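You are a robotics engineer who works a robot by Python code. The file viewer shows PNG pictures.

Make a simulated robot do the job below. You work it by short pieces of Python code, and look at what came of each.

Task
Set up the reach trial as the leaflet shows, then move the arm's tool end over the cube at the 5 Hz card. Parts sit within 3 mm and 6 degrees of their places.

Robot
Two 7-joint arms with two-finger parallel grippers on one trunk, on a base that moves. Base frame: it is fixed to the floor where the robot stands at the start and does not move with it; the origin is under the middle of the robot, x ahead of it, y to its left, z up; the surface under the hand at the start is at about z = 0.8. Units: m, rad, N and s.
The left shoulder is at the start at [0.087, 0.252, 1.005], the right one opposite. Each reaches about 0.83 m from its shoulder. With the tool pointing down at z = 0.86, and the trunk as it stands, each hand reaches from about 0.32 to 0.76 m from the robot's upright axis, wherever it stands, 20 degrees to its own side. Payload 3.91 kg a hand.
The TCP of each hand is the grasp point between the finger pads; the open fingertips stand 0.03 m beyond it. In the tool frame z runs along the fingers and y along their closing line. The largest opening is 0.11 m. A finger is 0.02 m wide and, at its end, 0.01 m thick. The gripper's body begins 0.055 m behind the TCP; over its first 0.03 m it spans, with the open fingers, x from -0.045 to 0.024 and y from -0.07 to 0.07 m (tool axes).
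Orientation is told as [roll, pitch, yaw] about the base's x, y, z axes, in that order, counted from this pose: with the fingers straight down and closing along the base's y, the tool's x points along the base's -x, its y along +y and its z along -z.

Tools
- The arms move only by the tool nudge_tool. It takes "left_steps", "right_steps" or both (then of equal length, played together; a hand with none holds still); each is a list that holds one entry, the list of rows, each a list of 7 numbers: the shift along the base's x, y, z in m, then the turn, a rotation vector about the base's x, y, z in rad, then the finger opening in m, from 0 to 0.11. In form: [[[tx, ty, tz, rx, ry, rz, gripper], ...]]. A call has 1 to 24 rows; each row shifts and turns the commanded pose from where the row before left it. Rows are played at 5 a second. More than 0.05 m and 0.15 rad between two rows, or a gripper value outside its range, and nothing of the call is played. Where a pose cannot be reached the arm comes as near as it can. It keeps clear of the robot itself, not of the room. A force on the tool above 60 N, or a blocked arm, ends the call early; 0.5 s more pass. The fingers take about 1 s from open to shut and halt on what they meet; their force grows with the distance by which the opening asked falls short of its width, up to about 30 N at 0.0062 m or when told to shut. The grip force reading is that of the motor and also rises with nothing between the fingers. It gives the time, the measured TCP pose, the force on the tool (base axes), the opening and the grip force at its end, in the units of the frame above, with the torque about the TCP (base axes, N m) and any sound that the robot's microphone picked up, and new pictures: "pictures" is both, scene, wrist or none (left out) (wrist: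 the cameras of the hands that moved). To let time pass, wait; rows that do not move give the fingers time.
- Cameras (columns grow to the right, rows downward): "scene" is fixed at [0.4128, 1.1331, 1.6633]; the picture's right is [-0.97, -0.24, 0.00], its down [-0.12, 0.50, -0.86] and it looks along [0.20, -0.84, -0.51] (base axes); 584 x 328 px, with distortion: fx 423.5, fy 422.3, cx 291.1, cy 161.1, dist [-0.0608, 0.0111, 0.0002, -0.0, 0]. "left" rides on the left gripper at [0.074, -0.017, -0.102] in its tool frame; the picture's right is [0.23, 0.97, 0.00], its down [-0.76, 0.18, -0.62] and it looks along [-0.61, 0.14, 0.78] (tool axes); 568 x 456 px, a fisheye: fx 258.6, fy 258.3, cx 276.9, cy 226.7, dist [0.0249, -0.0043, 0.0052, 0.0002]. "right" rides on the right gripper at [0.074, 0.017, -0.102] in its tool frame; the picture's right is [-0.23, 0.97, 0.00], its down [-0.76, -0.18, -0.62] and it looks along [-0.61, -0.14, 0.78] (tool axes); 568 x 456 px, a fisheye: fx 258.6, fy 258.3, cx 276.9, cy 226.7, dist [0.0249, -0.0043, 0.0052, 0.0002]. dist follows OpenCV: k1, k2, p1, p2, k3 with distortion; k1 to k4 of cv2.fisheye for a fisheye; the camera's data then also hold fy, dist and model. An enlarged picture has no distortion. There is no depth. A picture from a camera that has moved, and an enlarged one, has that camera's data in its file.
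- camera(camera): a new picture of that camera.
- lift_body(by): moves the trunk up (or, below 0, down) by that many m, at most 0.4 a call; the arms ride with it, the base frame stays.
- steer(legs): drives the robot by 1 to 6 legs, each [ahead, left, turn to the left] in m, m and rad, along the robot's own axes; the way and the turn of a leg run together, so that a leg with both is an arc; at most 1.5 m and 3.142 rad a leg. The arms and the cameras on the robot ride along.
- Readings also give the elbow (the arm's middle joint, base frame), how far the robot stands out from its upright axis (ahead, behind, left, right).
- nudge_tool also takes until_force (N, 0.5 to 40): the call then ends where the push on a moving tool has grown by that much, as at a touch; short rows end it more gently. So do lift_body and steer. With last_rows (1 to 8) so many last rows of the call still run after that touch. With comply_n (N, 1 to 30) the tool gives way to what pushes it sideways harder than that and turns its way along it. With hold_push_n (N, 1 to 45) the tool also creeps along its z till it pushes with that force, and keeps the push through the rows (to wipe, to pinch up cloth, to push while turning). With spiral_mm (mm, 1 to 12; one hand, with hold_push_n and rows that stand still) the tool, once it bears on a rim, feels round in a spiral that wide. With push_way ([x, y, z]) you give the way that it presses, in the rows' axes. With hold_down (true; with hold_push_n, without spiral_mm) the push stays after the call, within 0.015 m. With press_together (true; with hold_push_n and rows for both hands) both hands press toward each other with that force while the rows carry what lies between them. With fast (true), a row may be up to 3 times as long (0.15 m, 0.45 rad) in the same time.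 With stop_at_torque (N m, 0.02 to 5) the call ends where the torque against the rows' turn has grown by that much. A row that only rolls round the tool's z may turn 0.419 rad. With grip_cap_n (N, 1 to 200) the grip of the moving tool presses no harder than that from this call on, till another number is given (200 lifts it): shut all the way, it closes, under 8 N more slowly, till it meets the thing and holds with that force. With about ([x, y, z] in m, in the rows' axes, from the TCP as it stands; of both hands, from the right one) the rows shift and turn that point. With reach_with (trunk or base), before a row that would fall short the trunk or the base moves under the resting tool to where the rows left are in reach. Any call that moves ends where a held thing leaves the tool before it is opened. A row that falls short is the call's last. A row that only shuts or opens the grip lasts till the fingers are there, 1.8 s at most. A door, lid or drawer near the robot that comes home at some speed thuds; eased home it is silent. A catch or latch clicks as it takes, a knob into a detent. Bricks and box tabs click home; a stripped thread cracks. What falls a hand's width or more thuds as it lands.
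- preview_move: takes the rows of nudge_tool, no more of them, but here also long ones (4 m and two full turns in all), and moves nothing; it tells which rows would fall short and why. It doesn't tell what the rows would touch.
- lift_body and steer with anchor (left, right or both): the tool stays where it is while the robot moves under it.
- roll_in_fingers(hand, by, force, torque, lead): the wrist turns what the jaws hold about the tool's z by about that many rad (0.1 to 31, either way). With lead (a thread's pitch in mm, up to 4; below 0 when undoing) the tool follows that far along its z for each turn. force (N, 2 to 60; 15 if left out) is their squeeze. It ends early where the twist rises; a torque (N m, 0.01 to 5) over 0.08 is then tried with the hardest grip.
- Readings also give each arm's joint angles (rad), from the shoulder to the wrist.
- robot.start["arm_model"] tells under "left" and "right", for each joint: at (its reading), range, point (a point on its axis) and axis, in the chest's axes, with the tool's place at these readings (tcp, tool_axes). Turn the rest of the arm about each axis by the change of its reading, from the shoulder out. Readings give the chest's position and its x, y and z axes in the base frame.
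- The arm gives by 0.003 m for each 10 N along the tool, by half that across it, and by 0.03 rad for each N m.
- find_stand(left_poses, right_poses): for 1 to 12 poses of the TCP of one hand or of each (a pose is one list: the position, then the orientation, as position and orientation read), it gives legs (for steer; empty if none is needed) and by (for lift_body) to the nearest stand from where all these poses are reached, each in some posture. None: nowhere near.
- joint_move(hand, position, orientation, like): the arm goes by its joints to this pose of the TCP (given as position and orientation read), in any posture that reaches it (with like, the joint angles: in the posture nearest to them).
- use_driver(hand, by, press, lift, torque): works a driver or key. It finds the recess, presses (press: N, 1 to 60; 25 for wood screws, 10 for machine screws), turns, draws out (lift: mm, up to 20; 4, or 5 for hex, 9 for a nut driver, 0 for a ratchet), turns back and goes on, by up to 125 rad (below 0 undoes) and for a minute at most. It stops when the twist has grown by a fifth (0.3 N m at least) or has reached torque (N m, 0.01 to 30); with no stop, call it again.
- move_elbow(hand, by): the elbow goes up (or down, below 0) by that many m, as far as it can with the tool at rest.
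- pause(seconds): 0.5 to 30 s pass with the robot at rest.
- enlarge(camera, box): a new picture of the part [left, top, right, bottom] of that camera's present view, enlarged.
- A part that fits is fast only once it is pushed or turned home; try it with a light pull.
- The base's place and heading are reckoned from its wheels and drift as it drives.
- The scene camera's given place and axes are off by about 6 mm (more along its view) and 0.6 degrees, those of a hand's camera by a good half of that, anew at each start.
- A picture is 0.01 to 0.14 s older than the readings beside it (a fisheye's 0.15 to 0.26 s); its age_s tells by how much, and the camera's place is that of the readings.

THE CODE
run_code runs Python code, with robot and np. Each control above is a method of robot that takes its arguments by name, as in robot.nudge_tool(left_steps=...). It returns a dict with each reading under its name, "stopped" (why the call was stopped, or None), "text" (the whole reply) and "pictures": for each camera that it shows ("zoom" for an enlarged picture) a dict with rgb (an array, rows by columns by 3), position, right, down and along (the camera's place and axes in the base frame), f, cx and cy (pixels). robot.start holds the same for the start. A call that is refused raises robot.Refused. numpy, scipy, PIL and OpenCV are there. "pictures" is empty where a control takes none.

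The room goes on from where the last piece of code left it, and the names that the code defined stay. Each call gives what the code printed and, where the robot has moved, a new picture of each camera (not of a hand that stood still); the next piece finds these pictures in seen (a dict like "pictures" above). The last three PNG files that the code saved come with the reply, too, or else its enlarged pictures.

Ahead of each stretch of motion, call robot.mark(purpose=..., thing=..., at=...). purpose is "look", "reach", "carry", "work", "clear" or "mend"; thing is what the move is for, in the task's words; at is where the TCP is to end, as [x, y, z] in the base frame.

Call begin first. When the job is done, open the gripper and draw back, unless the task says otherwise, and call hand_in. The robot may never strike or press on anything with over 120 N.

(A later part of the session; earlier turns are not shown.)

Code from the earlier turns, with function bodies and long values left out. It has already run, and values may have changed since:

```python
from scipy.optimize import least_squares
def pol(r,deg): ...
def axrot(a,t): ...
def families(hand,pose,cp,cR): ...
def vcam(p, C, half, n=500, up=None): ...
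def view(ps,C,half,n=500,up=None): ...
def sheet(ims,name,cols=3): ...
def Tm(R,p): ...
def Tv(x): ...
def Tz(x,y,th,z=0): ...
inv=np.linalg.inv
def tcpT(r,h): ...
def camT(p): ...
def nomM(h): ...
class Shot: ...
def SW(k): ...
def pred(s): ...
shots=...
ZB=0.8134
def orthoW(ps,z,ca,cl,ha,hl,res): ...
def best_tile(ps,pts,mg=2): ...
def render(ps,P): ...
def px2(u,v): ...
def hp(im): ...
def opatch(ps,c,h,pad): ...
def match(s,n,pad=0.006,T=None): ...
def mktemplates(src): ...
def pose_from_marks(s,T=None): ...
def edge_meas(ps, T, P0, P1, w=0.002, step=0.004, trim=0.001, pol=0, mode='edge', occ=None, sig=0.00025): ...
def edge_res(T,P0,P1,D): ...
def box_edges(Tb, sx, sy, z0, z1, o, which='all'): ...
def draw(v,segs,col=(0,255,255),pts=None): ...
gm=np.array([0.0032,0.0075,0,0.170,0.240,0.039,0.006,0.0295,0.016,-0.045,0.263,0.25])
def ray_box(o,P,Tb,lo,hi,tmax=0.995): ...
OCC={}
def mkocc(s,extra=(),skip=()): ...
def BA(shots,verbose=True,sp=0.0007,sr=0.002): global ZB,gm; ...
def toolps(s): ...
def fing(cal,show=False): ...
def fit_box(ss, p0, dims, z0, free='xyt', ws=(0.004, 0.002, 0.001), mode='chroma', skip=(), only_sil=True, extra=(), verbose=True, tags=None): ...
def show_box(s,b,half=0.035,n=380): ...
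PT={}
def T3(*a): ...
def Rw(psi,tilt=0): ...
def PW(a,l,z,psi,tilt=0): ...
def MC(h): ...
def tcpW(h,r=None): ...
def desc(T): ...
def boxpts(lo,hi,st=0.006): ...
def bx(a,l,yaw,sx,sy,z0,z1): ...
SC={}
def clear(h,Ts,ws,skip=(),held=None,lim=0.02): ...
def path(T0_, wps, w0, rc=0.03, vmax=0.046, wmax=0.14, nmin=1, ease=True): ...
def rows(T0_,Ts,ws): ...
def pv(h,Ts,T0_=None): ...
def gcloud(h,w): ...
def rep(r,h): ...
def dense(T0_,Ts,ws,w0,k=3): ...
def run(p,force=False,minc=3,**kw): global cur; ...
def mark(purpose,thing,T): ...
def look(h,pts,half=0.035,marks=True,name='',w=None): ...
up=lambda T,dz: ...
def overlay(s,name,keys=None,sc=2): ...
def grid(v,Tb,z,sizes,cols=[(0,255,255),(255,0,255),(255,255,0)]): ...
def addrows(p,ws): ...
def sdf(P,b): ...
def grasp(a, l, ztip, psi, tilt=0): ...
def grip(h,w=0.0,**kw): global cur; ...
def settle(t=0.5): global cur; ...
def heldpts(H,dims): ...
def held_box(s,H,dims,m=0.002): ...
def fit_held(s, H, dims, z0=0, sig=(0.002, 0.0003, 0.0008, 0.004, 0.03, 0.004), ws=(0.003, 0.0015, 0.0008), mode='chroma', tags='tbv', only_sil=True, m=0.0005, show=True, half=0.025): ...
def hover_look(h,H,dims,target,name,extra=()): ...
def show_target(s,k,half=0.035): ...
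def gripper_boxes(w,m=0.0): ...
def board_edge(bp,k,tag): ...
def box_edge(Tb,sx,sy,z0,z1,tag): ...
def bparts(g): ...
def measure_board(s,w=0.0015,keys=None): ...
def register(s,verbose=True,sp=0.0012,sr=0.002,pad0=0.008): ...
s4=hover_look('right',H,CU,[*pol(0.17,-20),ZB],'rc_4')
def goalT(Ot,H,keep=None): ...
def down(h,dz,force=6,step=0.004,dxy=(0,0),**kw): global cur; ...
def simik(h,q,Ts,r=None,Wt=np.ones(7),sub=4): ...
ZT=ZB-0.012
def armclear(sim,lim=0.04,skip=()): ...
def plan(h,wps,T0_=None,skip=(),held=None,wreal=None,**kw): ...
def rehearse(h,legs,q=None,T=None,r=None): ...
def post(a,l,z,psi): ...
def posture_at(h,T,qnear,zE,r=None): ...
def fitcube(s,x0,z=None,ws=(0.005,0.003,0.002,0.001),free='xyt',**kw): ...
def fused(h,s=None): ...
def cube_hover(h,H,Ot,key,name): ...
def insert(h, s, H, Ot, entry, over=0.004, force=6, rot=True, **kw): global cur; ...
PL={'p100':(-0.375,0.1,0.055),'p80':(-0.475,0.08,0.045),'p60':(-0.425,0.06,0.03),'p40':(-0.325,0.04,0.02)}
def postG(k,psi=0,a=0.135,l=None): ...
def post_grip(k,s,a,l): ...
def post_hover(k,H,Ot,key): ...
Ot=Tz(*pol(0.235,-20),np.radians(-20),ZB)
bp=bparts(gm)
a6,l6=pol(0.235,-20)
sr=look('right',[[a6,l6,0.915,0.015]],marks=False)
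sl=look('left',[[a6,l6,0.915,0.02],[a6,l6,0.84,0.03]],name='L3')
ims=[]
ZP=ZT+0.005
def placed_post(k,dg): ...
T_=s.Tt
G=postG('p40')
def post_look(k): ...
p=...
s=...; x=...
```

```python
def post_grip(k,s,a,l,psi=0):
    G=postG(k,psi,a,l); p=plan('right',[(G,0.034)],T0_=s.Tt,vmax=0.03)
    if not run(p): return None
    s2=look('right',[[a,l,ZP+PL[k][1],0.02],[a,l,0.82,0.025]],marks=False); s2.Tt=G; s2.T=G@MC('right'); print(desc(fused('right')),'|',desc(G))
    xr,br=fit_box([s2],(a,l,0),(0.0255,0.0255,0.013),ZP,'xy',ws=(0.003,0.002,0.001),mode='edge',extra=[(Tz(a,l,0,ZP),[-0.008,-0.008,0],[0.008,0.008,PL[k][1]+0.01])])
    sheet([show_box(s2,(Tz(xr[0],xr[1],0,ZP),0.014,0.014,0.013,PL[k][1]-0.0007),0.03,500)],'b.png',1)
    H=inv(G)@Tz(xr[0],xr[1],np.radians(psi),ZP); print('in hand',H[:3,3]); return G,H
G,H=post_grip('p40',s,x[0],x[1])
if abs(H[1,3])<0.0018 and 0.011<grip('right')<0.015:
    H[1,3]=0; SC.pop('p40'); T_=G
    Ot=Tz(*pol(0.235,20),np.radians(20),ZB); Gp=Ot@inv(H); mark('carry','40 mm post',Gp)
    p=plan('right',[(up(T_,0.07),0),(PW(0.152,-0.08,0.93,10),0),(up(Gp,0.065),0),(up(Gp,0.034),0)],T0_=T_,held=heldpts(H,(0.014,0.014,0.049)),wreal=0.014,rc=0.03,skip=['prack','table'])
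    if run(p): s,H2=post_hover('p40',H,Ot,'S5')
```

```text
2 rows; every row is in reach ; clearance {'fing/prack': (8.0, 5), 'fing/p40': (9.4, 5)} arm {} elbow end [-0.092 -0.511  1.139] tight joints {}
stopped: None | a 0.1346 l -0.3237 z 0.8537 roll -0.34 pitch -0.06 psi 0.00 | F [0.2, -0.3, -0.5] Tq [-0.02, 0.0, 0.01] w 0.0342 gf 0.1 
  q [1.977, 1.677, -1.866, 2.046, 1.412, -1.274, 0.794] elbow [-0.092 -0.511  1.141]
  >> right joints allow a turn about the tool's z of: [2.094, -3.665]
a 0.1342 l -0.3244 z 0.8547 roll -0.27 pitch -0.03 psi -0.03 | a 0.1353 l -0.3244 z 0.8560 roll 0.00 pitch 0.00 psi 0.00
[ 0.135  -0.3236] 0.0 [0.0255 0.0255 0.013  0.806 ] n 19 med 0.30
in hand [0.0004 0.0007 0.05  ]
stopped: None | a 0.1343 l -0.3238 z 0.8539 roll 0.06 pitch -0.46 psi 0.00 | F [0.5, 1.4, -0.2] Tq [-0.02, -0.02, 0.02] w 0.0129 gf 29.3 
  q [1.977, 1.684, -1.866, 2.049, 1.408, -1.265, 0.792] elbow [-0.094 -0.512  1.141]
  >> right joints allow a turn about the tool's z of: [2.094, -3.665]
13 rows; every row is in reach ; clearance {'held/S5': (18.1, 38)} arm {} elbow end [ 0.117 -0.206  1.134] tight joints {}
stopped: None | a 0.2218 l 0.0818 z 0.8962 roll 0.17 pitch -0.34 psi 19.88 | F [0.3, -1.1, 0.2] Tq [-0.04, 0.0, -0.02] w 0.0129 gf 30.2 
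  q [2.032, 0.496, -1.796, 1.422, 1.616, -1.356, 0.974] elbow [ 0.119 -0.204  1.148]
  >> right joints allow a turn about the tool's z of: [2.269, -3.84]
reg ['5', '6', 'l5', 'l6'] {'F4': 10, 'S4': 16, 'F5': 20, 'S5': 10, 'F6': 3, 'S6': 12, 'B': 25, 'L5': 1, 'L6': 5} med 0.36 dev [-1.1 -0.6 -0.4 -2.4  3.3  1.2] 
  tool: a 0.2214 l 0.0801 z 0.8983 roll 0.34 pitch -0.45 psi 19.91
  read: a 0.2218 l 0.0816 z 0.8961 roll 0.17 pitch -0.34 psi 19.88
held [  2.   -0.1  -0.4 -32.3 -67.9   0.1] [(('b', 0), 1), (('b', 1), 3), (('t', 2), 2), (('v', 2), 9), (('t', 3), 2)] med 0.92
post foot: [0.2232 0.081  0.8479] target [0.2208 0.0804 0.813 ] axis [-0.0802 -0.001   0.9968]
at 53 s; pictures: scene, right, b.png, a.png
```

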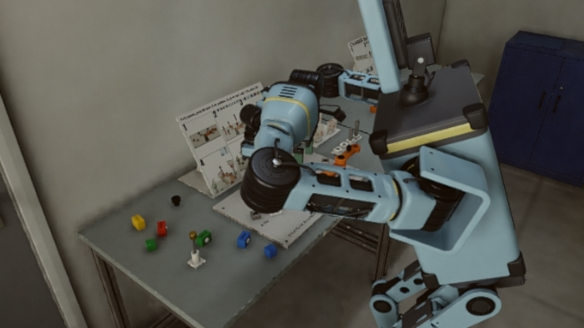

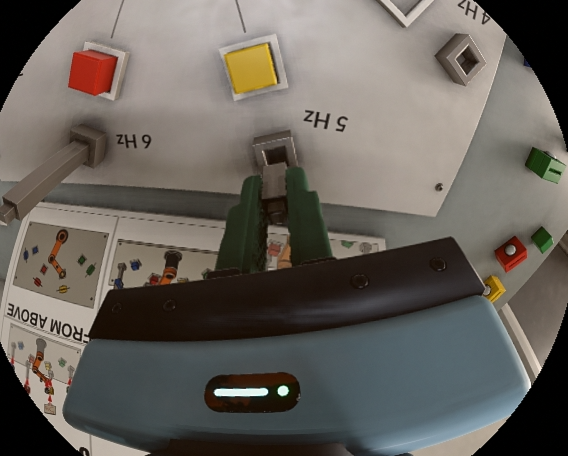

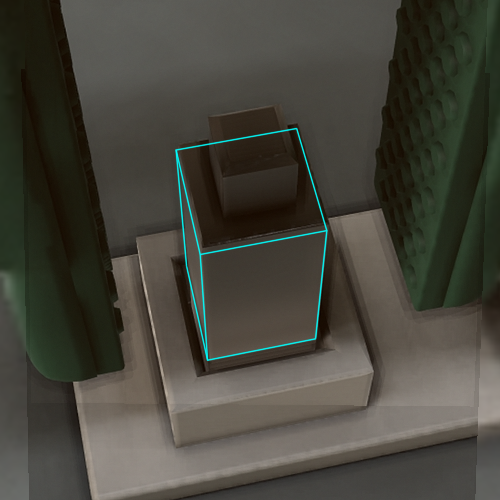

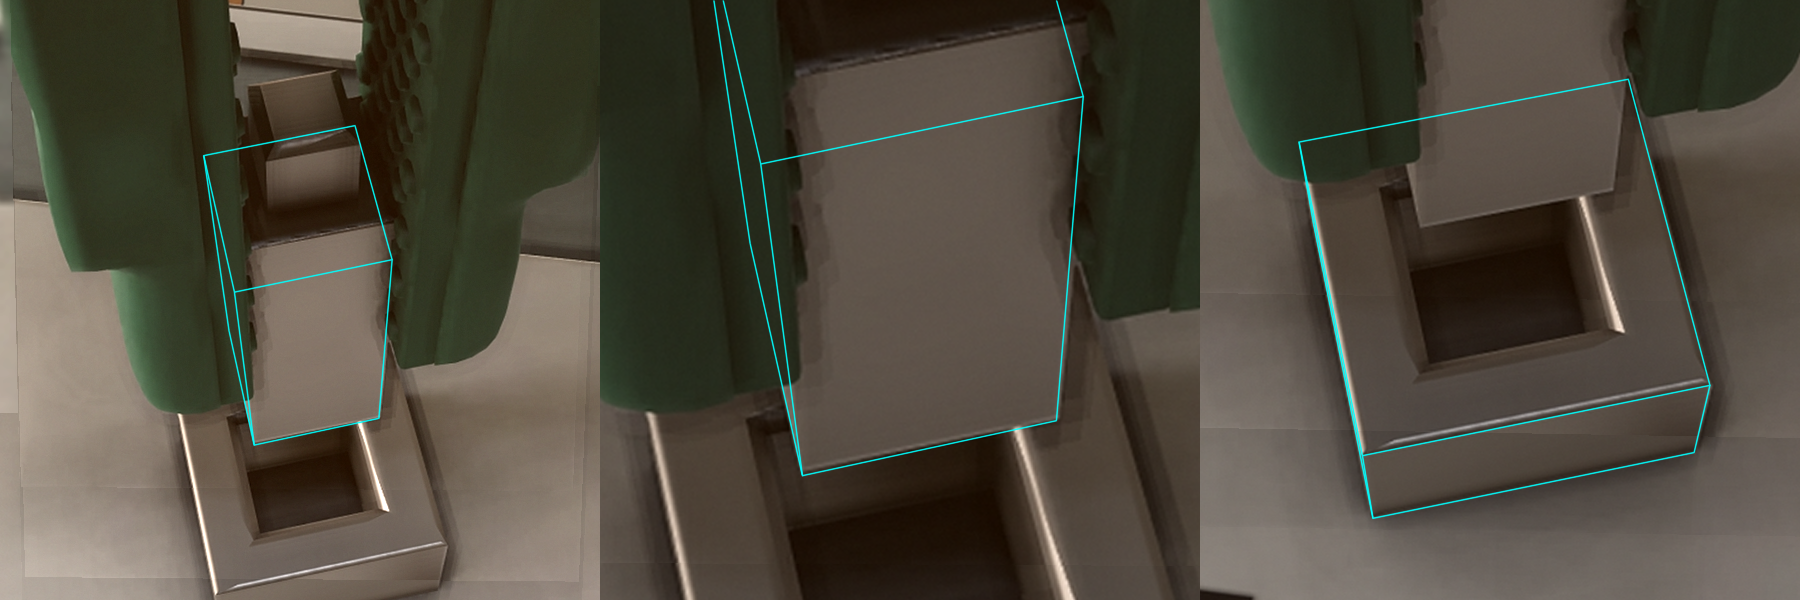

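```python
def rob(r): return np.sign(r)*np.sqrt(np.log1p(r*r))
def fit_held(s,H,dims,z0=0,sig=(0.002,0.0003,0.0008,0.004,0.006,0.004),ws=(0.003,0.0015,0.0008),mode='chroma',tags='tbv',only_sil=True,m=0.0005,half=0.025,use=None,vbelow=False):
    Tc=MC(s.cam); ps=s.ps(Tc); x=np.zeros(6); bl=[(np.eye(4),lo,hi) for lo,hi in gripper_boxes(s.w+0.002,m)]
    occ=lambda o,C:any(ray_box(o,C,*b) for b in bl)
    occv=lambda o,C:occ(o,C) or C[2]<0.037
    mk=lambda x:(H@Tv(x),dims[0],dims[1],z0,dims[2])
    for it,w in enumerate(ws):
        ob=[]
        for tag,P0,P1,sil in box_edges(*mk(x),Tc[:3,3]):
            if use is not None:
                if tag not in use or (tag[0]=='v' and not sil): continue
            elif (only_sil and not sil) or tag[0] not in tags: continue
            mm=edge_meas(ps,Tc,P0,P1,w,step=0.004,trim=0.0015,occ=occv if (vbelow and tag[0]=='v') else occ,mode=mode)
            if mm: ob.append((tag,np.array([a for a,_ in mm])))
        sc=0.0006 if it==0 else 0.0002
        f=lambda y:np.concatenate([rob(edge_res(Tc,*box_edge(*mk(y),tag),D)/sc)*0.0006/0.0002 if it==0 else rob(edge_res(Tc,*box_edge(*mk(y),tag),D)/sc) for tag,D in ob]+[y/np.array(sig)])
        so=least_squares(f,x,x_scale=0.001); x=so.x
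    print('held',np.round(x*1000,1),[(t,len(D)) for t,D in ob],'med %.2f'%np.median(np.abs(so.fun[:-6])))
    Hn=H@Tv(x); v=view(ps,(Hn@[0,0,(z0+dims[2])/2,1])[:3],half,600,up=[0,0,-1.]); v['rgb']=np.clip(v['rgb'].astype(float)*1.4,0,255).astype(np.uint8)
    draw(v,[(e[1],e[2]) for e in box_edges(*mk(x),Tc[:3,3])])
    return Hn,v
def post_fit(s,k,H,Ot,key):
    dims=(0.014,0.014,PL[k][1]-0.0005)
    H2,v=fit_held(s,H,dims,z0=0.0005,sig=(0.002,0.0004,0.0008,0.003,0.006,0.003),mode='edge',ws=(0.002,0.001,0.0006),half=0.03,use=[('b',1),('t',1),('v',0),('v',1),('v',2),('v',3)],vbelow=True)
    print('post foot:',(s.Tt@H2)[:3,3],'target',Ot[:3,3],'axis',(s.Tt@H2)[:3,2]); 
    v2=view(toolps(s),(H2@[0,0,0.005,1])[:3],0.016,600,up=[0,0,-1.]); draw(v2,[(e[1],e[2]) for e in box_edges(H2,0.014,0.014,0.0005,dims[2],MC(s.cam)[:3,3])])
    sheet([v,v2,show_target(s,key,0.025)],'a.png',3); return H2
def post_hover(k,H,Ot,key):
    settle()
    Cb=(tcpW('right')@H@[0,0,0.01,1])[:3]; Ct=(tcpW('right')@H@[0,0,PL[k][1],1])[:3]
    s=hover_look('right',H,(0.014,0.014,PL[k][1]+0.008),Ot[:3,3]+[0,0,0.01],k+'_h',extra=[[*Cb,0.015],[*Ct,0.015]])
    return s,post_fit(s,k,H,Ot,key)
H2=post_fit(s,'p40',H,Ot,'S5')
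```

```text
held [ 1.5 -0.1  0.7  0.   8.2  0. ] [(('t', 1), 3), (('b', 1), 3), (('v', 2), 3)] med 0.43
post foot: [0.2228 0.0808 0.8491] target [0.2208 0.0804 0.813 ] axis [ 0.0023 -0.0055  1.    ]
at 53 s; pictures: a.png
```

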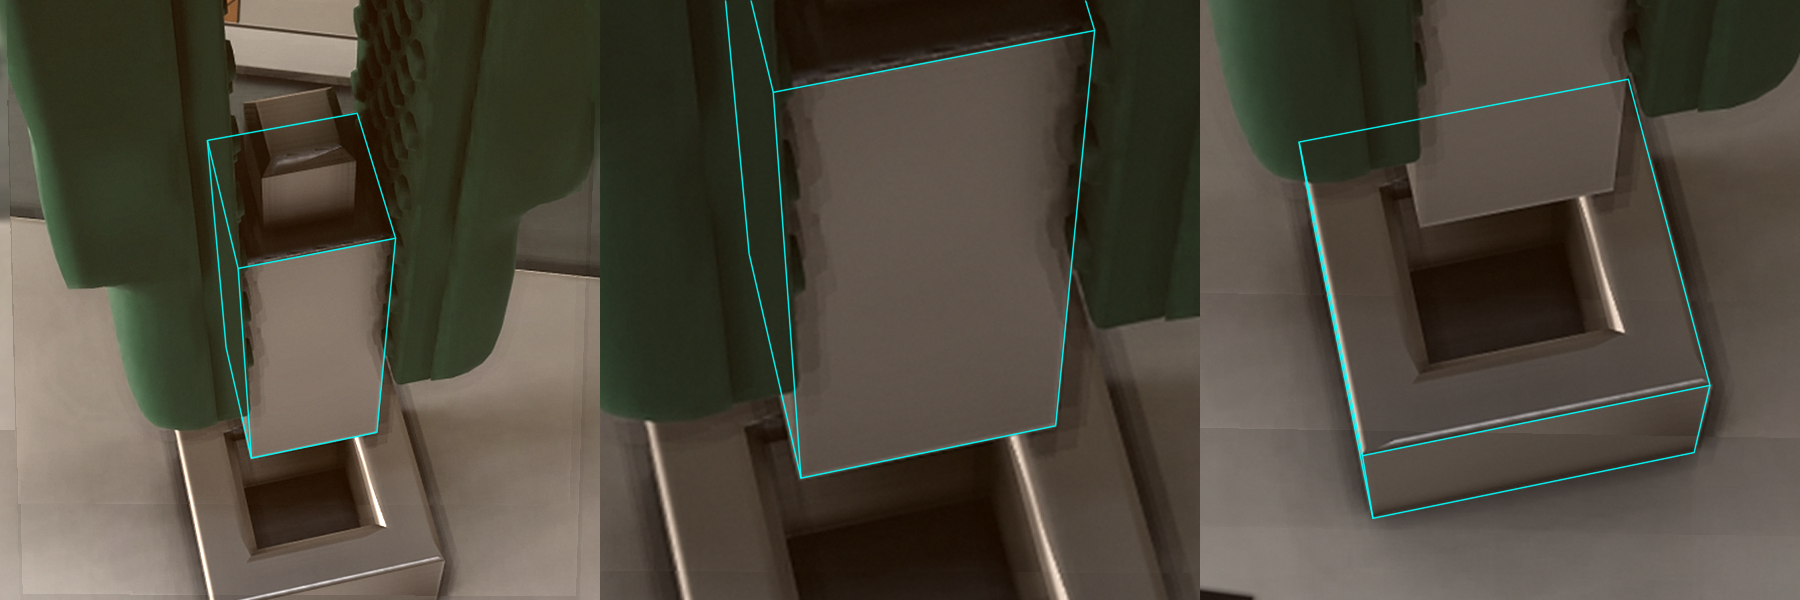

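```python
shots.append(s)
left_=insert('right',s,H2,Ot,0.016,force=8,rot=False)
s=hover_look('right',H2,(0.014,0.014,0.049),Ot[:3,3]+[0,0,0.01],'p40_in'); print('foot:',(s.Tt@H2)[:3,3],'target',Ot[:3,3]); sheet([show_target(s,'S5',0.025)],'a.png',1)
```

```text
stopped: stopped in row 8 (right hand): the force on the tool changed by as much as was asked; the commanded pose now lies on the row's line, as far along as the tool got | a 0.2189 l 0.0805 z 0.8610 roll 0.17 pitch -0.52 psi 19.94 | F [0.1, -0.4, 1.2] Tq [0.02, -0.02, -0.03] w 0.0129 gf 29.4 
  q [1.967, 0.489, -1.806, 1.408, 1.562, -1.304, 0.981] elbow [ 0.118 -0.201  1.13 ]
  >> right joints allow a turn about the tool's z of: [1.92, -3.84]
  >> stopped in row 8 (right hand): the force on the tool changed by as much as was asked; the commanded pose now lies on the row's line, as far along as the tool got
  went down 0.0351 of expected 0.0360
reg ['5', '6', 'l5', 'l6'] {'F4': 8, 'S4': 16, 'F5': 20, 'S5': 6, 'F6': 2, 'S6': 12, 'B': 22, 'L5': 1, 'L6': 4} med 0.27 dev [-1.5 -1.4  0.1 -1.5  1.3  0.6] 
  tool: a 0.2196 l 0.0794 z 0.8621 roll 0.24 pitch -0.80 psi 19.93
  read: a 0.2189 l 0.0805 z 0.8610 roll 0.17 pitch -0.52 psi 19.94
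foot: [0.2213 0.0801 0.8129] target [0.2208 0.0804 0.813 ]
at 56 s; pictures: scene, right, a.png
```

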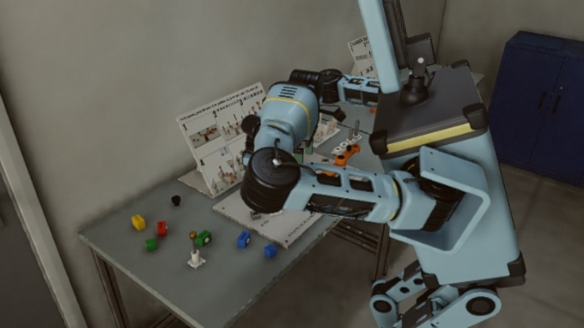

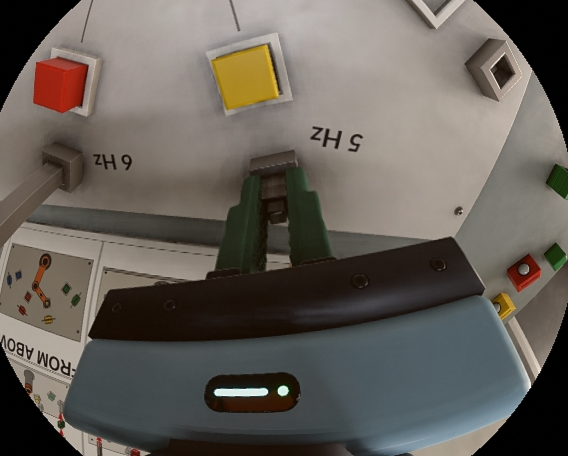

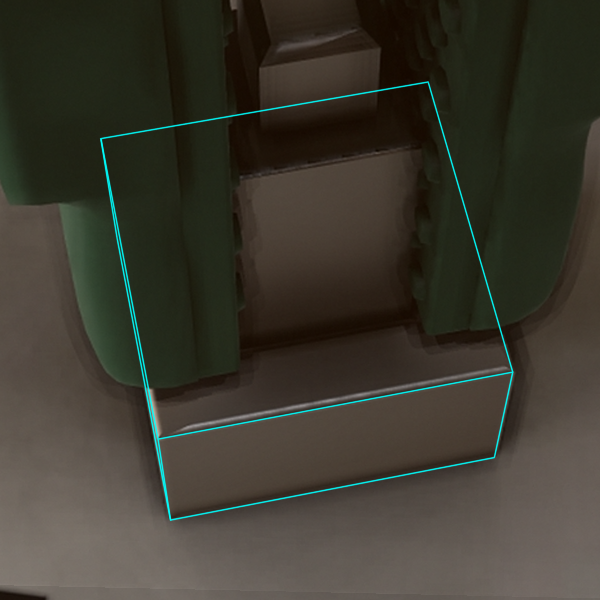

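```python
shots.append(s)
T_=s.Tt; mark('clear','40 mm post',up(T_,0.06)); grip('right',0.034); placed_post('p40',20)
G=postG('p60'); mark('reach','60 mm post',G)
p=plan('right',[(up(T_,0.06),0.034),(PW(0.15,-0.07,0.94,12),0.034),(up(G,0.085),0.034),(up(G,0.052),0.034)],T0_=T_,rc=0.03)
if run(p): s,x=post_look('p60')
```

```text
stopped: None | a 0.2190 l 0.0808 z 0.8609 roll -0.11 pitch -0.23 psi 19.88 | F [0.3, 0.2, 0.0] Tq [0.0, 0.0, 0.01] w 0.0337 gf 0.1 
  q [1.965, 0.483, -1.805, 1.4, 1.569, -1.311, 0.974] elbow [ 0.12  -0.202  1.128]
  >> right joints allow a turn about the tool's z of: [1.92, -3.84]
15 rows; every row is in reach ; clearance {'fing/p40': (9.2, 3), 'fing/S5': (12.0, 0), 'fing/p80': (13.9, 44), 'fing/p60': (16.4, 44)} arm {} elbow end [-0.155 -0.528  1.128] tight joints {}
stopped: None | a 0.1371 l -0.4234 z 0.9161 roll -0.29 pitch 0.69 psi 0.06 | F [-0.4, -0.6, -0.1] Tq [-0.01, -0.02, -0.01] w 0.0337 gf 0.1 
  q [2.164, 1.868, -1.81, 1.908, 1.497, -1.504, 0.447] elbow [-0.152 -0.529  1.134]
  >> right joints allow a turn about the tool's z of: [2.443, -3.316]
a 0.1360 l -0.4233 z 0.9171 roll -0.24 pitch 0.64 psi 0.06
[ 0.1312 -0.4239] 0.0 [0.0255 0.0255 0.013  0.806 ] n 17 med 0.12
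at 60 s; pictures: scene, right, a.png
```

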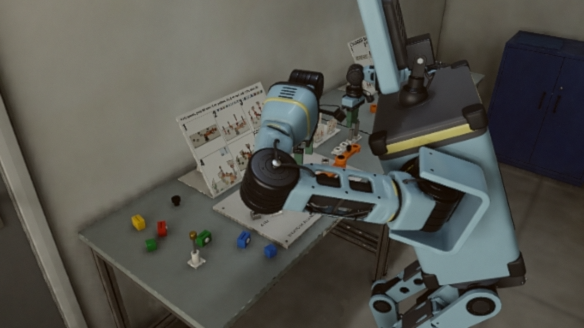

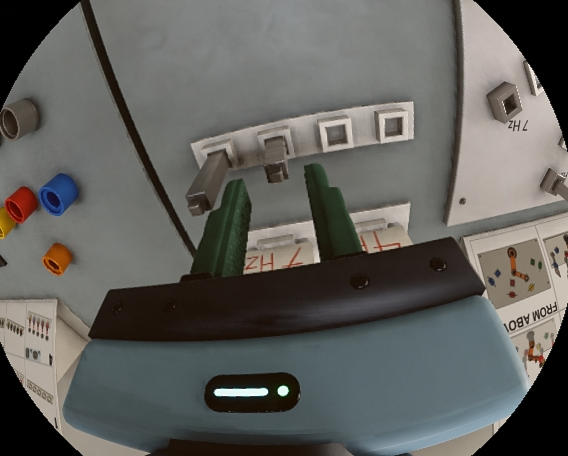

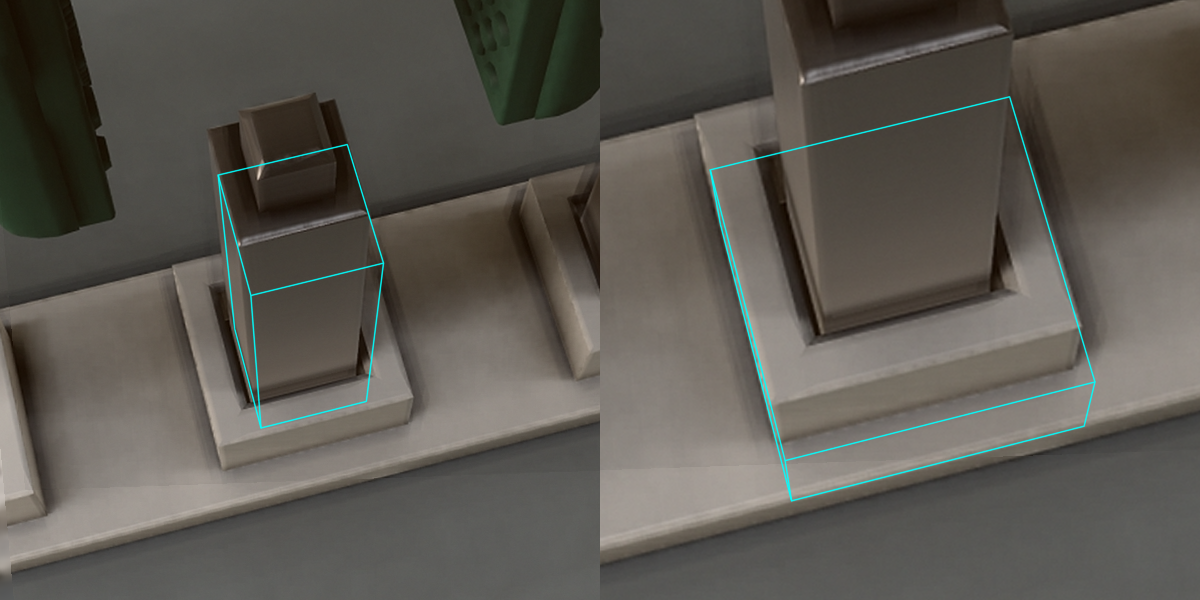

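```python
def holder(s,k,a,l,ws=(0.002,0.001)):
    return fit_box([s],(a,l,0),(0.0255,0.0255,0.013),ZP,'xy',ws=ws,mode='edge',extra=[(Tz(a,l,0,ZP),[-0.009,-0.009,0],[0.009,0.009,PL[k][1]+0.01])])
x,br=holder(s,'p60',0.1358,-0.4238); sheet([show_box(s,br,0.025,400)],'c.png',1)
if abs(x[0]-0.1358)<0.0015:
    G,H=post_grip('p60',s,x[0],x[1])
    if abs(H[1,3])<0.0018 and 0.011<grip('right')<0.015:
        H[1,3]=0; H[0,3]=np.clip(H[0,3],-0.001,0.001); SC.pop('p60'); T_=G
        Ot=Tz(*pol(0.235,60),np.radians(60),ZB); Gp=Ot@inv(H); mark('carry','60 mm post',Gp)
        p=plan('right',[(up(T_,0.07),0),(PW(0.135,-0.08,0.94,30),0),(up(Gp,0.066),0),(up(Gp,0.034),0)],T0_=T_,held=heldpts(H,(0.014,0.014,0.069)),wreal=0.014,rc=0.03,skip=['prack','table'])
        if run(p): s,H2=post_hover('p60',H,Ot,'S4')
```

```text
[ 0.1362 -0.4239] 0.0 [0.0255 0.0255 0.013  0.806 ] n 17 med 0.20
2 rows; every row is in reach ; clearance {'fing/p80': (8.1, 5), 'fing/p60': (8.6, 1), 'fing/prack': (18.0, 5)} arm {} elbow end [-0.144 -0.527  1.133] tight joints {}
stopped: None | a 0.1351 l -0.4247 z 0.8644 roll 0.06 pitch 0.17 psi 0.00 | F [-0.1, 0.1, 0.5] Tq [-0.01, 0.03, -0.02] w 0.0337 gf 0.1 
  q [2.15, 1.848, -1.962, 1.874, 1.457, -1.335, 0.449] elbow [-0.143 -0.528  1.132]
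  >> right joints allow a turn about the tool's z of: [2.443, -3.316]
a 0.1354 l -0.4248 z 0.8654 roll 0.08 pitch 0.12 psi -0.04 | a 0.1362 l -0.4239 z 0.8660 roll 0.00 pitch 0.00 psi 0.00
[ 0.1378 -0.4234] 0.0 [0.0255 0.0255 0.013  0.806 ] n 19 med 0.40
in hand [-0.0017  0.0005  0.06  ]
stopped: None | a 0.1353 l -0.4244 z 0.8640 roll 0.06 pitch 0.17 psi 0.00 | F [-0.3, 0.0, 0.4] Tq [0.0, 0.01, 0.0] w 0.0134 gf 29.9 
  q [2.15, 1.848, -1.965, 1.874, 1.456, -1.332, 0.449] elbow [-0.143 -0.528  1.132]
  >> right joints allow a turn about the tool's z of: [2.443, -3.316]
17 rows; every row is in reach ; clearance {'fing/p80': (18.1, 0), 'held/S4': (18.1, 50)} arm {} elbow end [ 0.102 -0.101  1.151] tight joints {}
stopped: None | a 0.1163 l 0.2015 z 0.9058 roll 0.00 pitch 0.06 psi 60.28 | F [-0.9, -0.7, -1.1] Tq [0.01, -0.02, -0.03] w 0.0134 gf 30.5 
  q [2.019, 0.183, -1.756, 1.41, 1.606, -1.391, 0.572] elbow [ 0.103 -0.1    1.151]
  >> right joints allow a turn about the tool's z of: [2.443, -3.491]
reg ['4', '5', '6', 'E', 'l4', 'l5'] {'F4': 20, 'S4': 10, 'F5': 2, 'S5': 12, 'B': 22, 'L4': 2, 'L5': 6} med 0.33 dev [-0.9 -1.1  0.  -2.4  0.6 -1.2] 
  tool: a 0.1162 l 0.2018 z 0.9067 roll -0.10 pitch -0.14 psi 60.21
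  read: a 0.1161 l 0.2013 z 0.9059 roll 0.00 pitch 0.06 psi 60.28
held [ 0.8 -0.3  0.6  0.1  5.3  0.1] [(('t', 1), 3), (('b', 1), 3), (('v', 2), 5)] med 0.11
post foot: [0.1174 0.2033 0.8473] target [0.1175 0.2035 0.813 ] axis [0.0001 0.0034 1.    ]
at 66 s; pictures: scene, right, c.png, b.png, a.png
```

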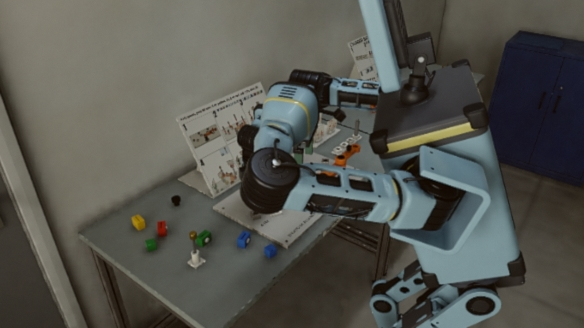

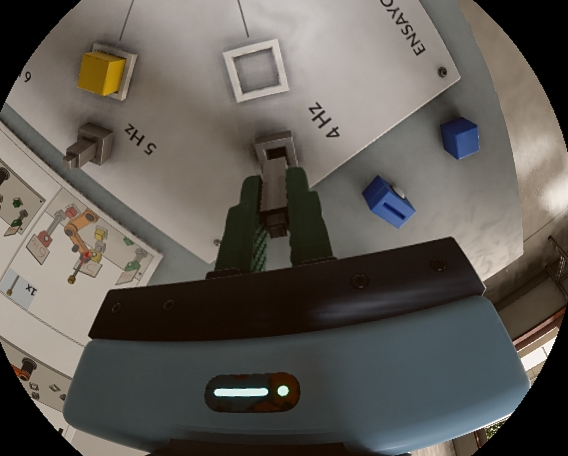

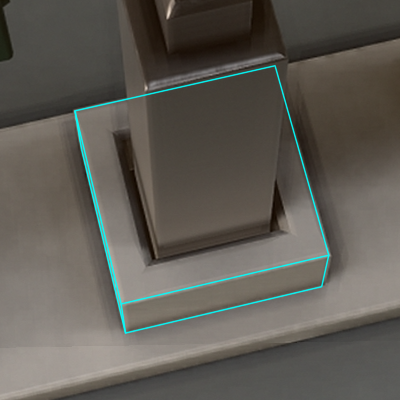

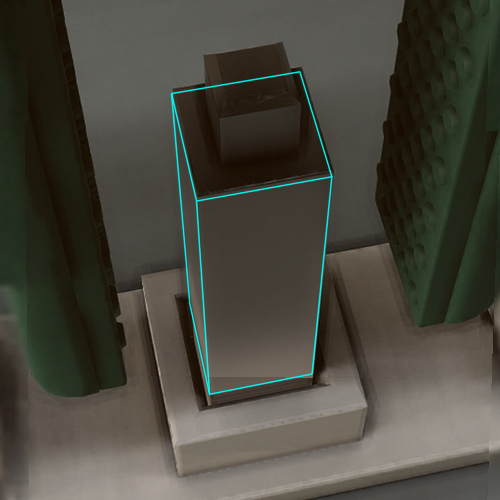

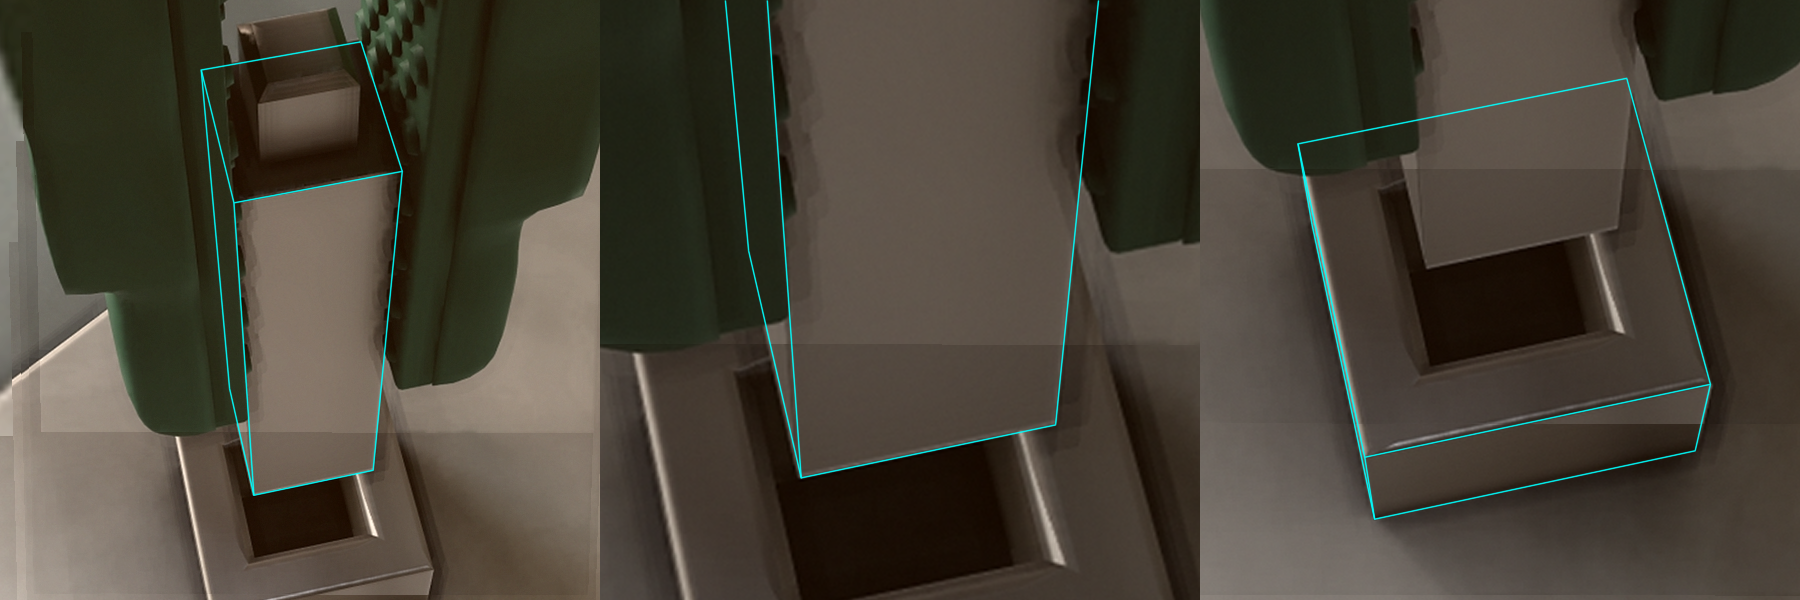

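```python
shots.append(s)
left_=insert('right',s,H2,Ot,0.016,force=8,rot=False)
s=hover_look('right',H2,(0.014,0.014,0.069),Ot[:3,3]+[0,0,0.01],'p60_in'); print('foot:',(s.Tt@H2)[:3,3],'target',Ot[:3,3]); sheet([show_target(s,'S4',0.025)],'a.png',1)
shots.append(s); s_last=s
xb=PT['bcube']
for psi,tl in [(30,0),(30,-8),(30,-15),(-60,0),(-60,-10),(-60,-20),(120,0),(120,10),(-150,0),(-150,10)]:
    T=grasp(*pol(0.17,-60),ZB+0.0098,psi,tl); print(psi,tl,clear('left',[T,up(T,0.015),up(T,0.03),up(T,0.06)],0.042,skip=['board','F7','table'],lim=0.025))
```

```text
stopped: None | a 0.1169 l 0.2028 z 0.8698 roll -0.17 pitch -0.29 psi 60.10 | F [2.8, 0.2, 4.9] Tq [0.05, -0.08, 0.01] w 0.0134 gf 30.1 
  q [1.955, 0.175, -1.778, 1.382, 1.553, -1.344, 0.567] elbow [ 0.1   -0.101  1.126]
  >> right joints allow a turn about the tool's z of: [2.443, -3.491]
  went down 0.0361 of expected 0.0343
reg ['4', '5', 'l4', 'l5'] {'F4': 20, 'S4': 6, 'F5': 2, 'S5': 12, 'B': 18, 'L4': 1, 'L5': 4} med 0.31 dev [-0.8  0.1 -0.1 -1.6  1.1 -0.7] 
  tool: a 0.1166 l 0.2023 z 0.8713 roll -0.05 pitch -0.43 psi 60.16
  read: a 0.1169 l 0.2028 z 0.8698 roll -0.17 pitch -0.29 psi 60.10
foot: [0.1179 0.204  0.8119] target [0.1175 0.2035 0.813 ]
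30 0 {'body/toyel': (11.4, 0), 'cam/toyring': (13.8, 0), 'cam/toyfore': (14.8, 0), 'fing/S7': (17.0, 0), 'body/toyup': (17.5, 0), 'cam/knob': (18.3, 0), 'body/toyfore': (20.3, 0)}
30 -8 {'fing/S7': (16.6, 0), 'cam/knob': (19.1, 0), 'body/toyel': (21.3, 0)}
30 -15 {'fing/S7': (16.1, 0)}
-60 0 {'body/toyfore': (8.8, 0), 'cam/toyel': (12.8, 0), 'body/knob': (13.6, 0), 'cam/toyfore': (15.1, 0)}
-60 -10 {'body/toyfore': (15.7, 0), 'body/knob': (19.4, 2)}
-60 -20 {'body/toyfore': (22.7, 0)}
120 0 {'body/toyfore': (-1.2, 0), 'body/toyel': (6.9, 0), 'body/knob': (13.5, 0), 'body/toyup': (20.7, 0)}
120 10 {'body/toyfore': (5.8, 0), 'body/knob': (13.5, 0), 'body/toyel': (20.9, 0)}
-150 0 {'body/toyel': (-3.0, 0), 'body/toyfore': (3.2, 0), 'body/toyup': (8.7, 0), 'fing/S7': (17.0, 0), 'body/knob': (24.5, 0)}
-150 10 {'body/toyel': (6.5, 0), 'cam/p100': (13.6, 0), 'body/toyup': (14.2, 0), 'body/toyfore': (15.3, 0), 'fing/S7': (16.5, 0)}
at 68 s; pictures: scene, right, a.png
```

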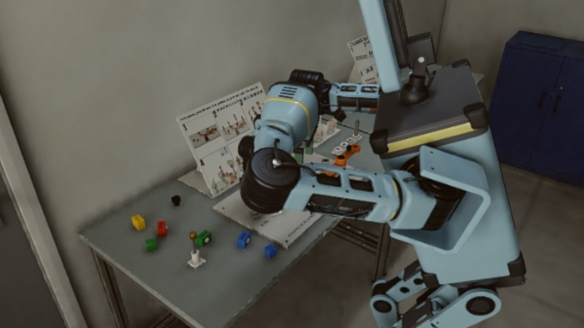

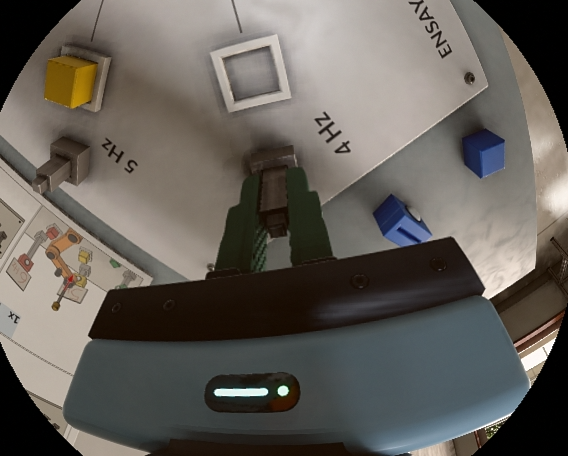

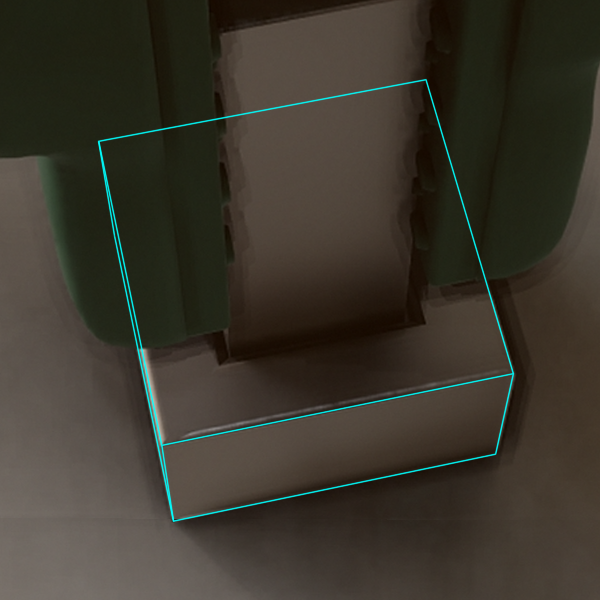

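```python
T_=s.Tt.copy(); mark('clear','60 mm post',up(T_,0.07)); grip('right',0.034); placed_post('p60',60)
T_=fused('right')
placed=SC['p80']; SC['p80t']=bx(*pol(0.235,-60),-60,0.014,0.014,ZB,ZB+0.08); SC['p80u']=bx(*pol(0.235,-60),-60,0.008,0.008,ZB,ZB+0.089)
for psi,tl in [(30,0),(30,-8),(30,-15)]:
    T=grasp(*pol(0.17,-60),ZB+0.0098,psi,tl); print(psi,tl,clear('left',[T,up(T,0.015),up(T,0.03),up(T,0.06)],0.042,skip=['board','F7','table'],lim=0.025))
SC.pop('p80t'); SC.pop('p80u')
G=postG('p80'); mark('reach','80 mm post',G)
p=plan('right',[(up(T_,0.07),0.034),(PW(0.135,-0.08,0.955,30),0.034),(up(G,0.085),0.034),(up(G,0.056),0.034)],T0_=T_,rc=0.03)
def post_look(k):
    s=look('right',[[0.135,PL[k][0],ZP+PL[k][1],0.02],[0.135,PL[k][0],0.82,0.025]],marks=False)
    s.Tt=fused('right'); s.T=s.Tt@MC('right'); print(desc(s.Tt))
    xr,br=holder(s,k,0.136,PL[k][0]+0.0007)
    sheet([show_box(s,(Tz(xr[0],xr[1],0,ZP),0.014,0.014,0.013,PL[k][1]-0.0007),0.035,500),show_box(s,br,0.025,500)],'a.png',2); return s,xr
if run(p): s,x=post_look('p80')
```

```text
stopped: None | a 0.1168 l 0.2028 z 0.8697 roll -0.17 pitch -0.23 psi 60.10 | F [0.4, 0.0, 0.2] Tq [0.0, 0.03, 0.02] w 0.0342 gf 0.1 
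  q [1.957, 0.175, -1.778, 1.384, 1.552, -1.346, 0.569] elbow [ 0.101 -0.097  1.13 ]
  >> right joints allow a turn about the tool's z of: [2.443, -3.491]
30 0 {'body/p80u': (6.5, 0), 'body/toyel': (11.4, 0), 'cam/toyring': (13.8, 0), 'body/p80t': (14.8, 0), 'cam/toyfore': (14.8, 0), 'fing/S7': (17.0, 0), 'body/toyup': (17.5, 0), 'fing/p80t': (18.0, 0), 'cam/knob': (18.3, 0), 'body/toyfore': (20.3, 0), 'fing/p80u': (21.0, 0)}
30 -8 {'body/p80u': (8.1, 0), 'body/p80t': (15.8, 0), 'fing/S7': (16.6, 0), 'fing/p80t': (18.0, 0), 'cam/knob': (19.1, 0), 'fing/p80u': (21.0, 0), 'body/toyel': (21.3, 0)}
30 -15 {'body/p80u': (9.9, 0), 'fing/S7': (16.1, 0), 'body/p80t': (17.3, 0), 'fing/p80t': (18.0, 0), 'fing/p80u': (21.0, 0)}
18 rows; every row is in reach ; clearance {'fing/p60': (7.9, 3), 'fing/p80': (15.6, 53)} arm {} elbow end [-0.168 -0.531  1.129] tight joints {}
stopped: None | a 0.1357 l -0.4763 z 0.9334 roll 0.23 pitch 0.00 psi 0.00 | F [-0.3, -0.2, 0.2] Tq [0.01, 0.01, -0.02] w 0.0342 gf 0.0 
  q [2.182, 1.922, -1.758, 1.789, 1.511, -1.553, 0.272] elbow [-0.168 -0.53   1.132]
  >> right joints allow a turn about the tool's z of: [2.618, -3.142]
a 0.1355 l -0.4760 z 0.9341 roll 0.23 pitch 0.03 psi 0.03
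[ 0.136  -0.4746] 0.0 [0.0255 0.0255 0.013  0.806 ] n 18 med 0.18
at 73 s; pictures: scene, right, a.png
```

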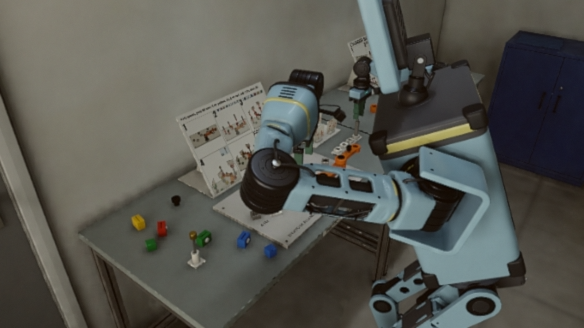

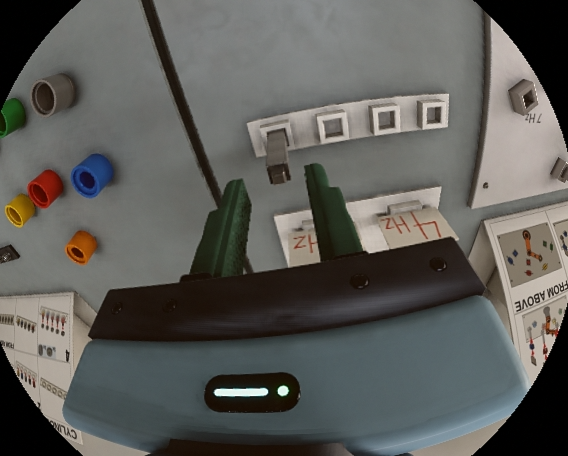

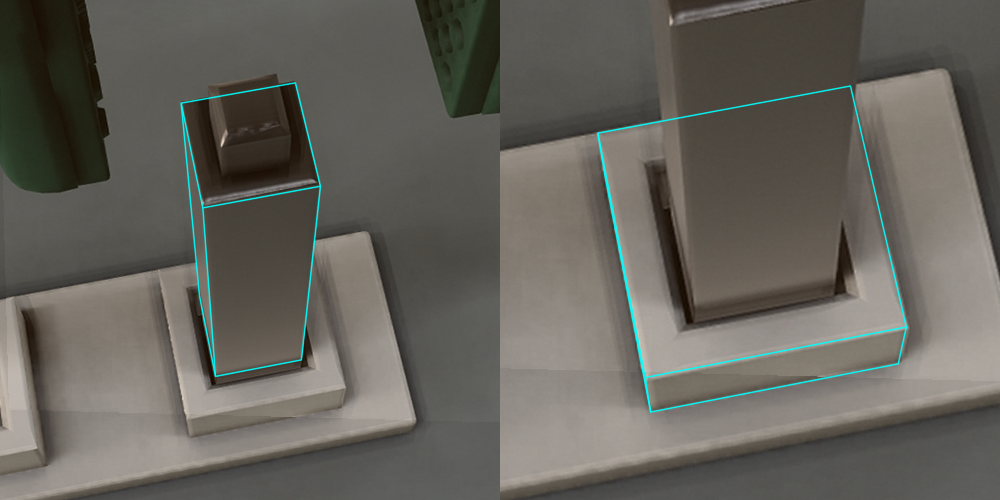

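```python
def post_grip(k,s,a,l,psi=0):
    G=postG(k,psi,a,l); p=plan('right',[(G,0.034)],T0_=s.Tt,vmax=0.03)
    if not run(p): return None
    s2=look('right',[[a,l,ZP+PL[k][1],0.02],[a,l,0.82,0.025]],marks=False); s2.Tt=G; s2.T=G@MC('right'); print(desc(fused('right')),'|',desc(G))
    xr,br=holder(s2,k,a+0.0005,l+0.0005)
    sheet([show_box(s2,(Tz(xr[0],xr[1],0,ZP),0.014,0.014,0.013,PL[k][1]-0.0007),0.03,400)],'b.png',1)
    H=inv(G)@Tz(xr[0],xr[1],np.radians(psi),ZP); print('in hand',H[:3,3]); return G,H
G,H=post_grip('p80',s,x[0],x[1])
if abs(H[1,3])<0.0018 and 0.011<grip('right')<0.015:
    H[1,3]=0; H[2,3]-=0.0008; SC.pop('p80'); T_=G
    Ot=Tz(*pol(0.235,-60),np.radians(30),ZB); Gp=Ot@inv(H); mark('carry','80 mm post',Gp)
    p=plan('right',[(up(T_,0.065),0),(up(Gp,0.062),0),(up(Gp,0.034),0)],T0_=T_,held=heldpts(H,(0.014,0.014,0.089)),wreal=0.014,rc=0.028,skip=['prack','table'])
    if run(p): s,H2=post_hover('p80',H,Ot,'S7')
```

```text
2 rows; every row is in reach ; clearance {'fing/p80': (9.3, 0)} arm {} elbow end [-0.162 -0.531  1.131] tight joints {}
stopped: None | a 0.1355 l -0.4727 z 0.8811 roll 0.11 pitch 0.11 psi 0.00 | F [-0.3, 0.9, 0.0] Tq [-0.01, -0.02, -0.02] w 0.0342 gf 0.1 
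  q [2.119, 1.895, -1.88, 1.766, 1.499, -1.374, 0.284] elbow [-0.163 -0.529  1.134]
  >> right joints allow a turn about the tool's z of: [2.618, -3.316]
a 0.1354 l -0.4738 z 0.8808 roll 0.18 pitch 0.13 psi 0.00 | a 0.1360 l -0.4746 z 0.8810 roll 0.00 pitch 0.00 psi 0.00
[ 0.1363 -0.4752] 0.0 [0.0255 0.0255 0.013  0.806 ] n 18 med 0.16
in hand [-0.0003 -0.0006  0.075 ]
stopped: None | a 0.1354 l -0.4727 z 0.8810 roll 0.11 pitch 0.11 psi 0.00 | F [1.0, 0.3, -0.6] Tq [-0.03, 0.0, 0.01] w 0.0131 gf 30.1 
  q [2.119, 1.895, -1.88, 1.768, 1.499, -1.374, 0.284] elbow [-0.163 -0.529  1.134]
  >> right joints allow a turn about the tool's z of: [2.618, -3.316]
9 rows; every row is in reach ; clearance {'held/S7': (18.1, 26)} arm {} elbow end [-0.024 -0.475  1.15 ] tight joints {}
stopped: None | a 0.1147 l -0.2051 z 0.9191 roll 0.11 pitch 0.17 psi 30.20 | F [-0.2, -0.1, -0.8] Tq [0.02, 0.01, 0.05] w 0.0132 gf 30.2 
  q [2.025, 1.449, -1.742, 2.227, 1.482, -1.449, 0.66] elbow [-0.026 -0.475  1.15 ]
  >> right joints allow a turn about the tool's z of: [2.269, -3.665]
reg ['4', 'l4', 'l5', 'l6', 'l7'] {'F4': 10, 'S4': 13, 'F5': 1, 'F6': 4, 'S6': 3, 'F7': 10, 'S7': 12, 'B': 22, 'L4': 7, 'L5': 8, 'L6': 8, 'L7': 8} med 0.44 dev [-0.5 -0.8  1.3 -0.9  3.2 -0.2] 
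  tool: a 0.1155 l -0.2049 z 0.9205 roll 0.33 pitch 0.11 psi 30.12
  read: a 0.1150 l -0.2050 z 0.9192 roll 0.11 pitch 0.23 psi 30.20
held [ 0.3  0.1  0.1 -0.1  1.9  0. ] [(('t', 1), 3), (('b', 1), 3), (('v', 2), 9)] med 0.09
post foot: [ 0.1156 -0.2043  0.8464] target [ 0.1175 -0.2035  0.813 ] axis [ 0.0061 -0.0029  1.    ]
at 77 s; pictures: scene, right, b.png, a.png
```

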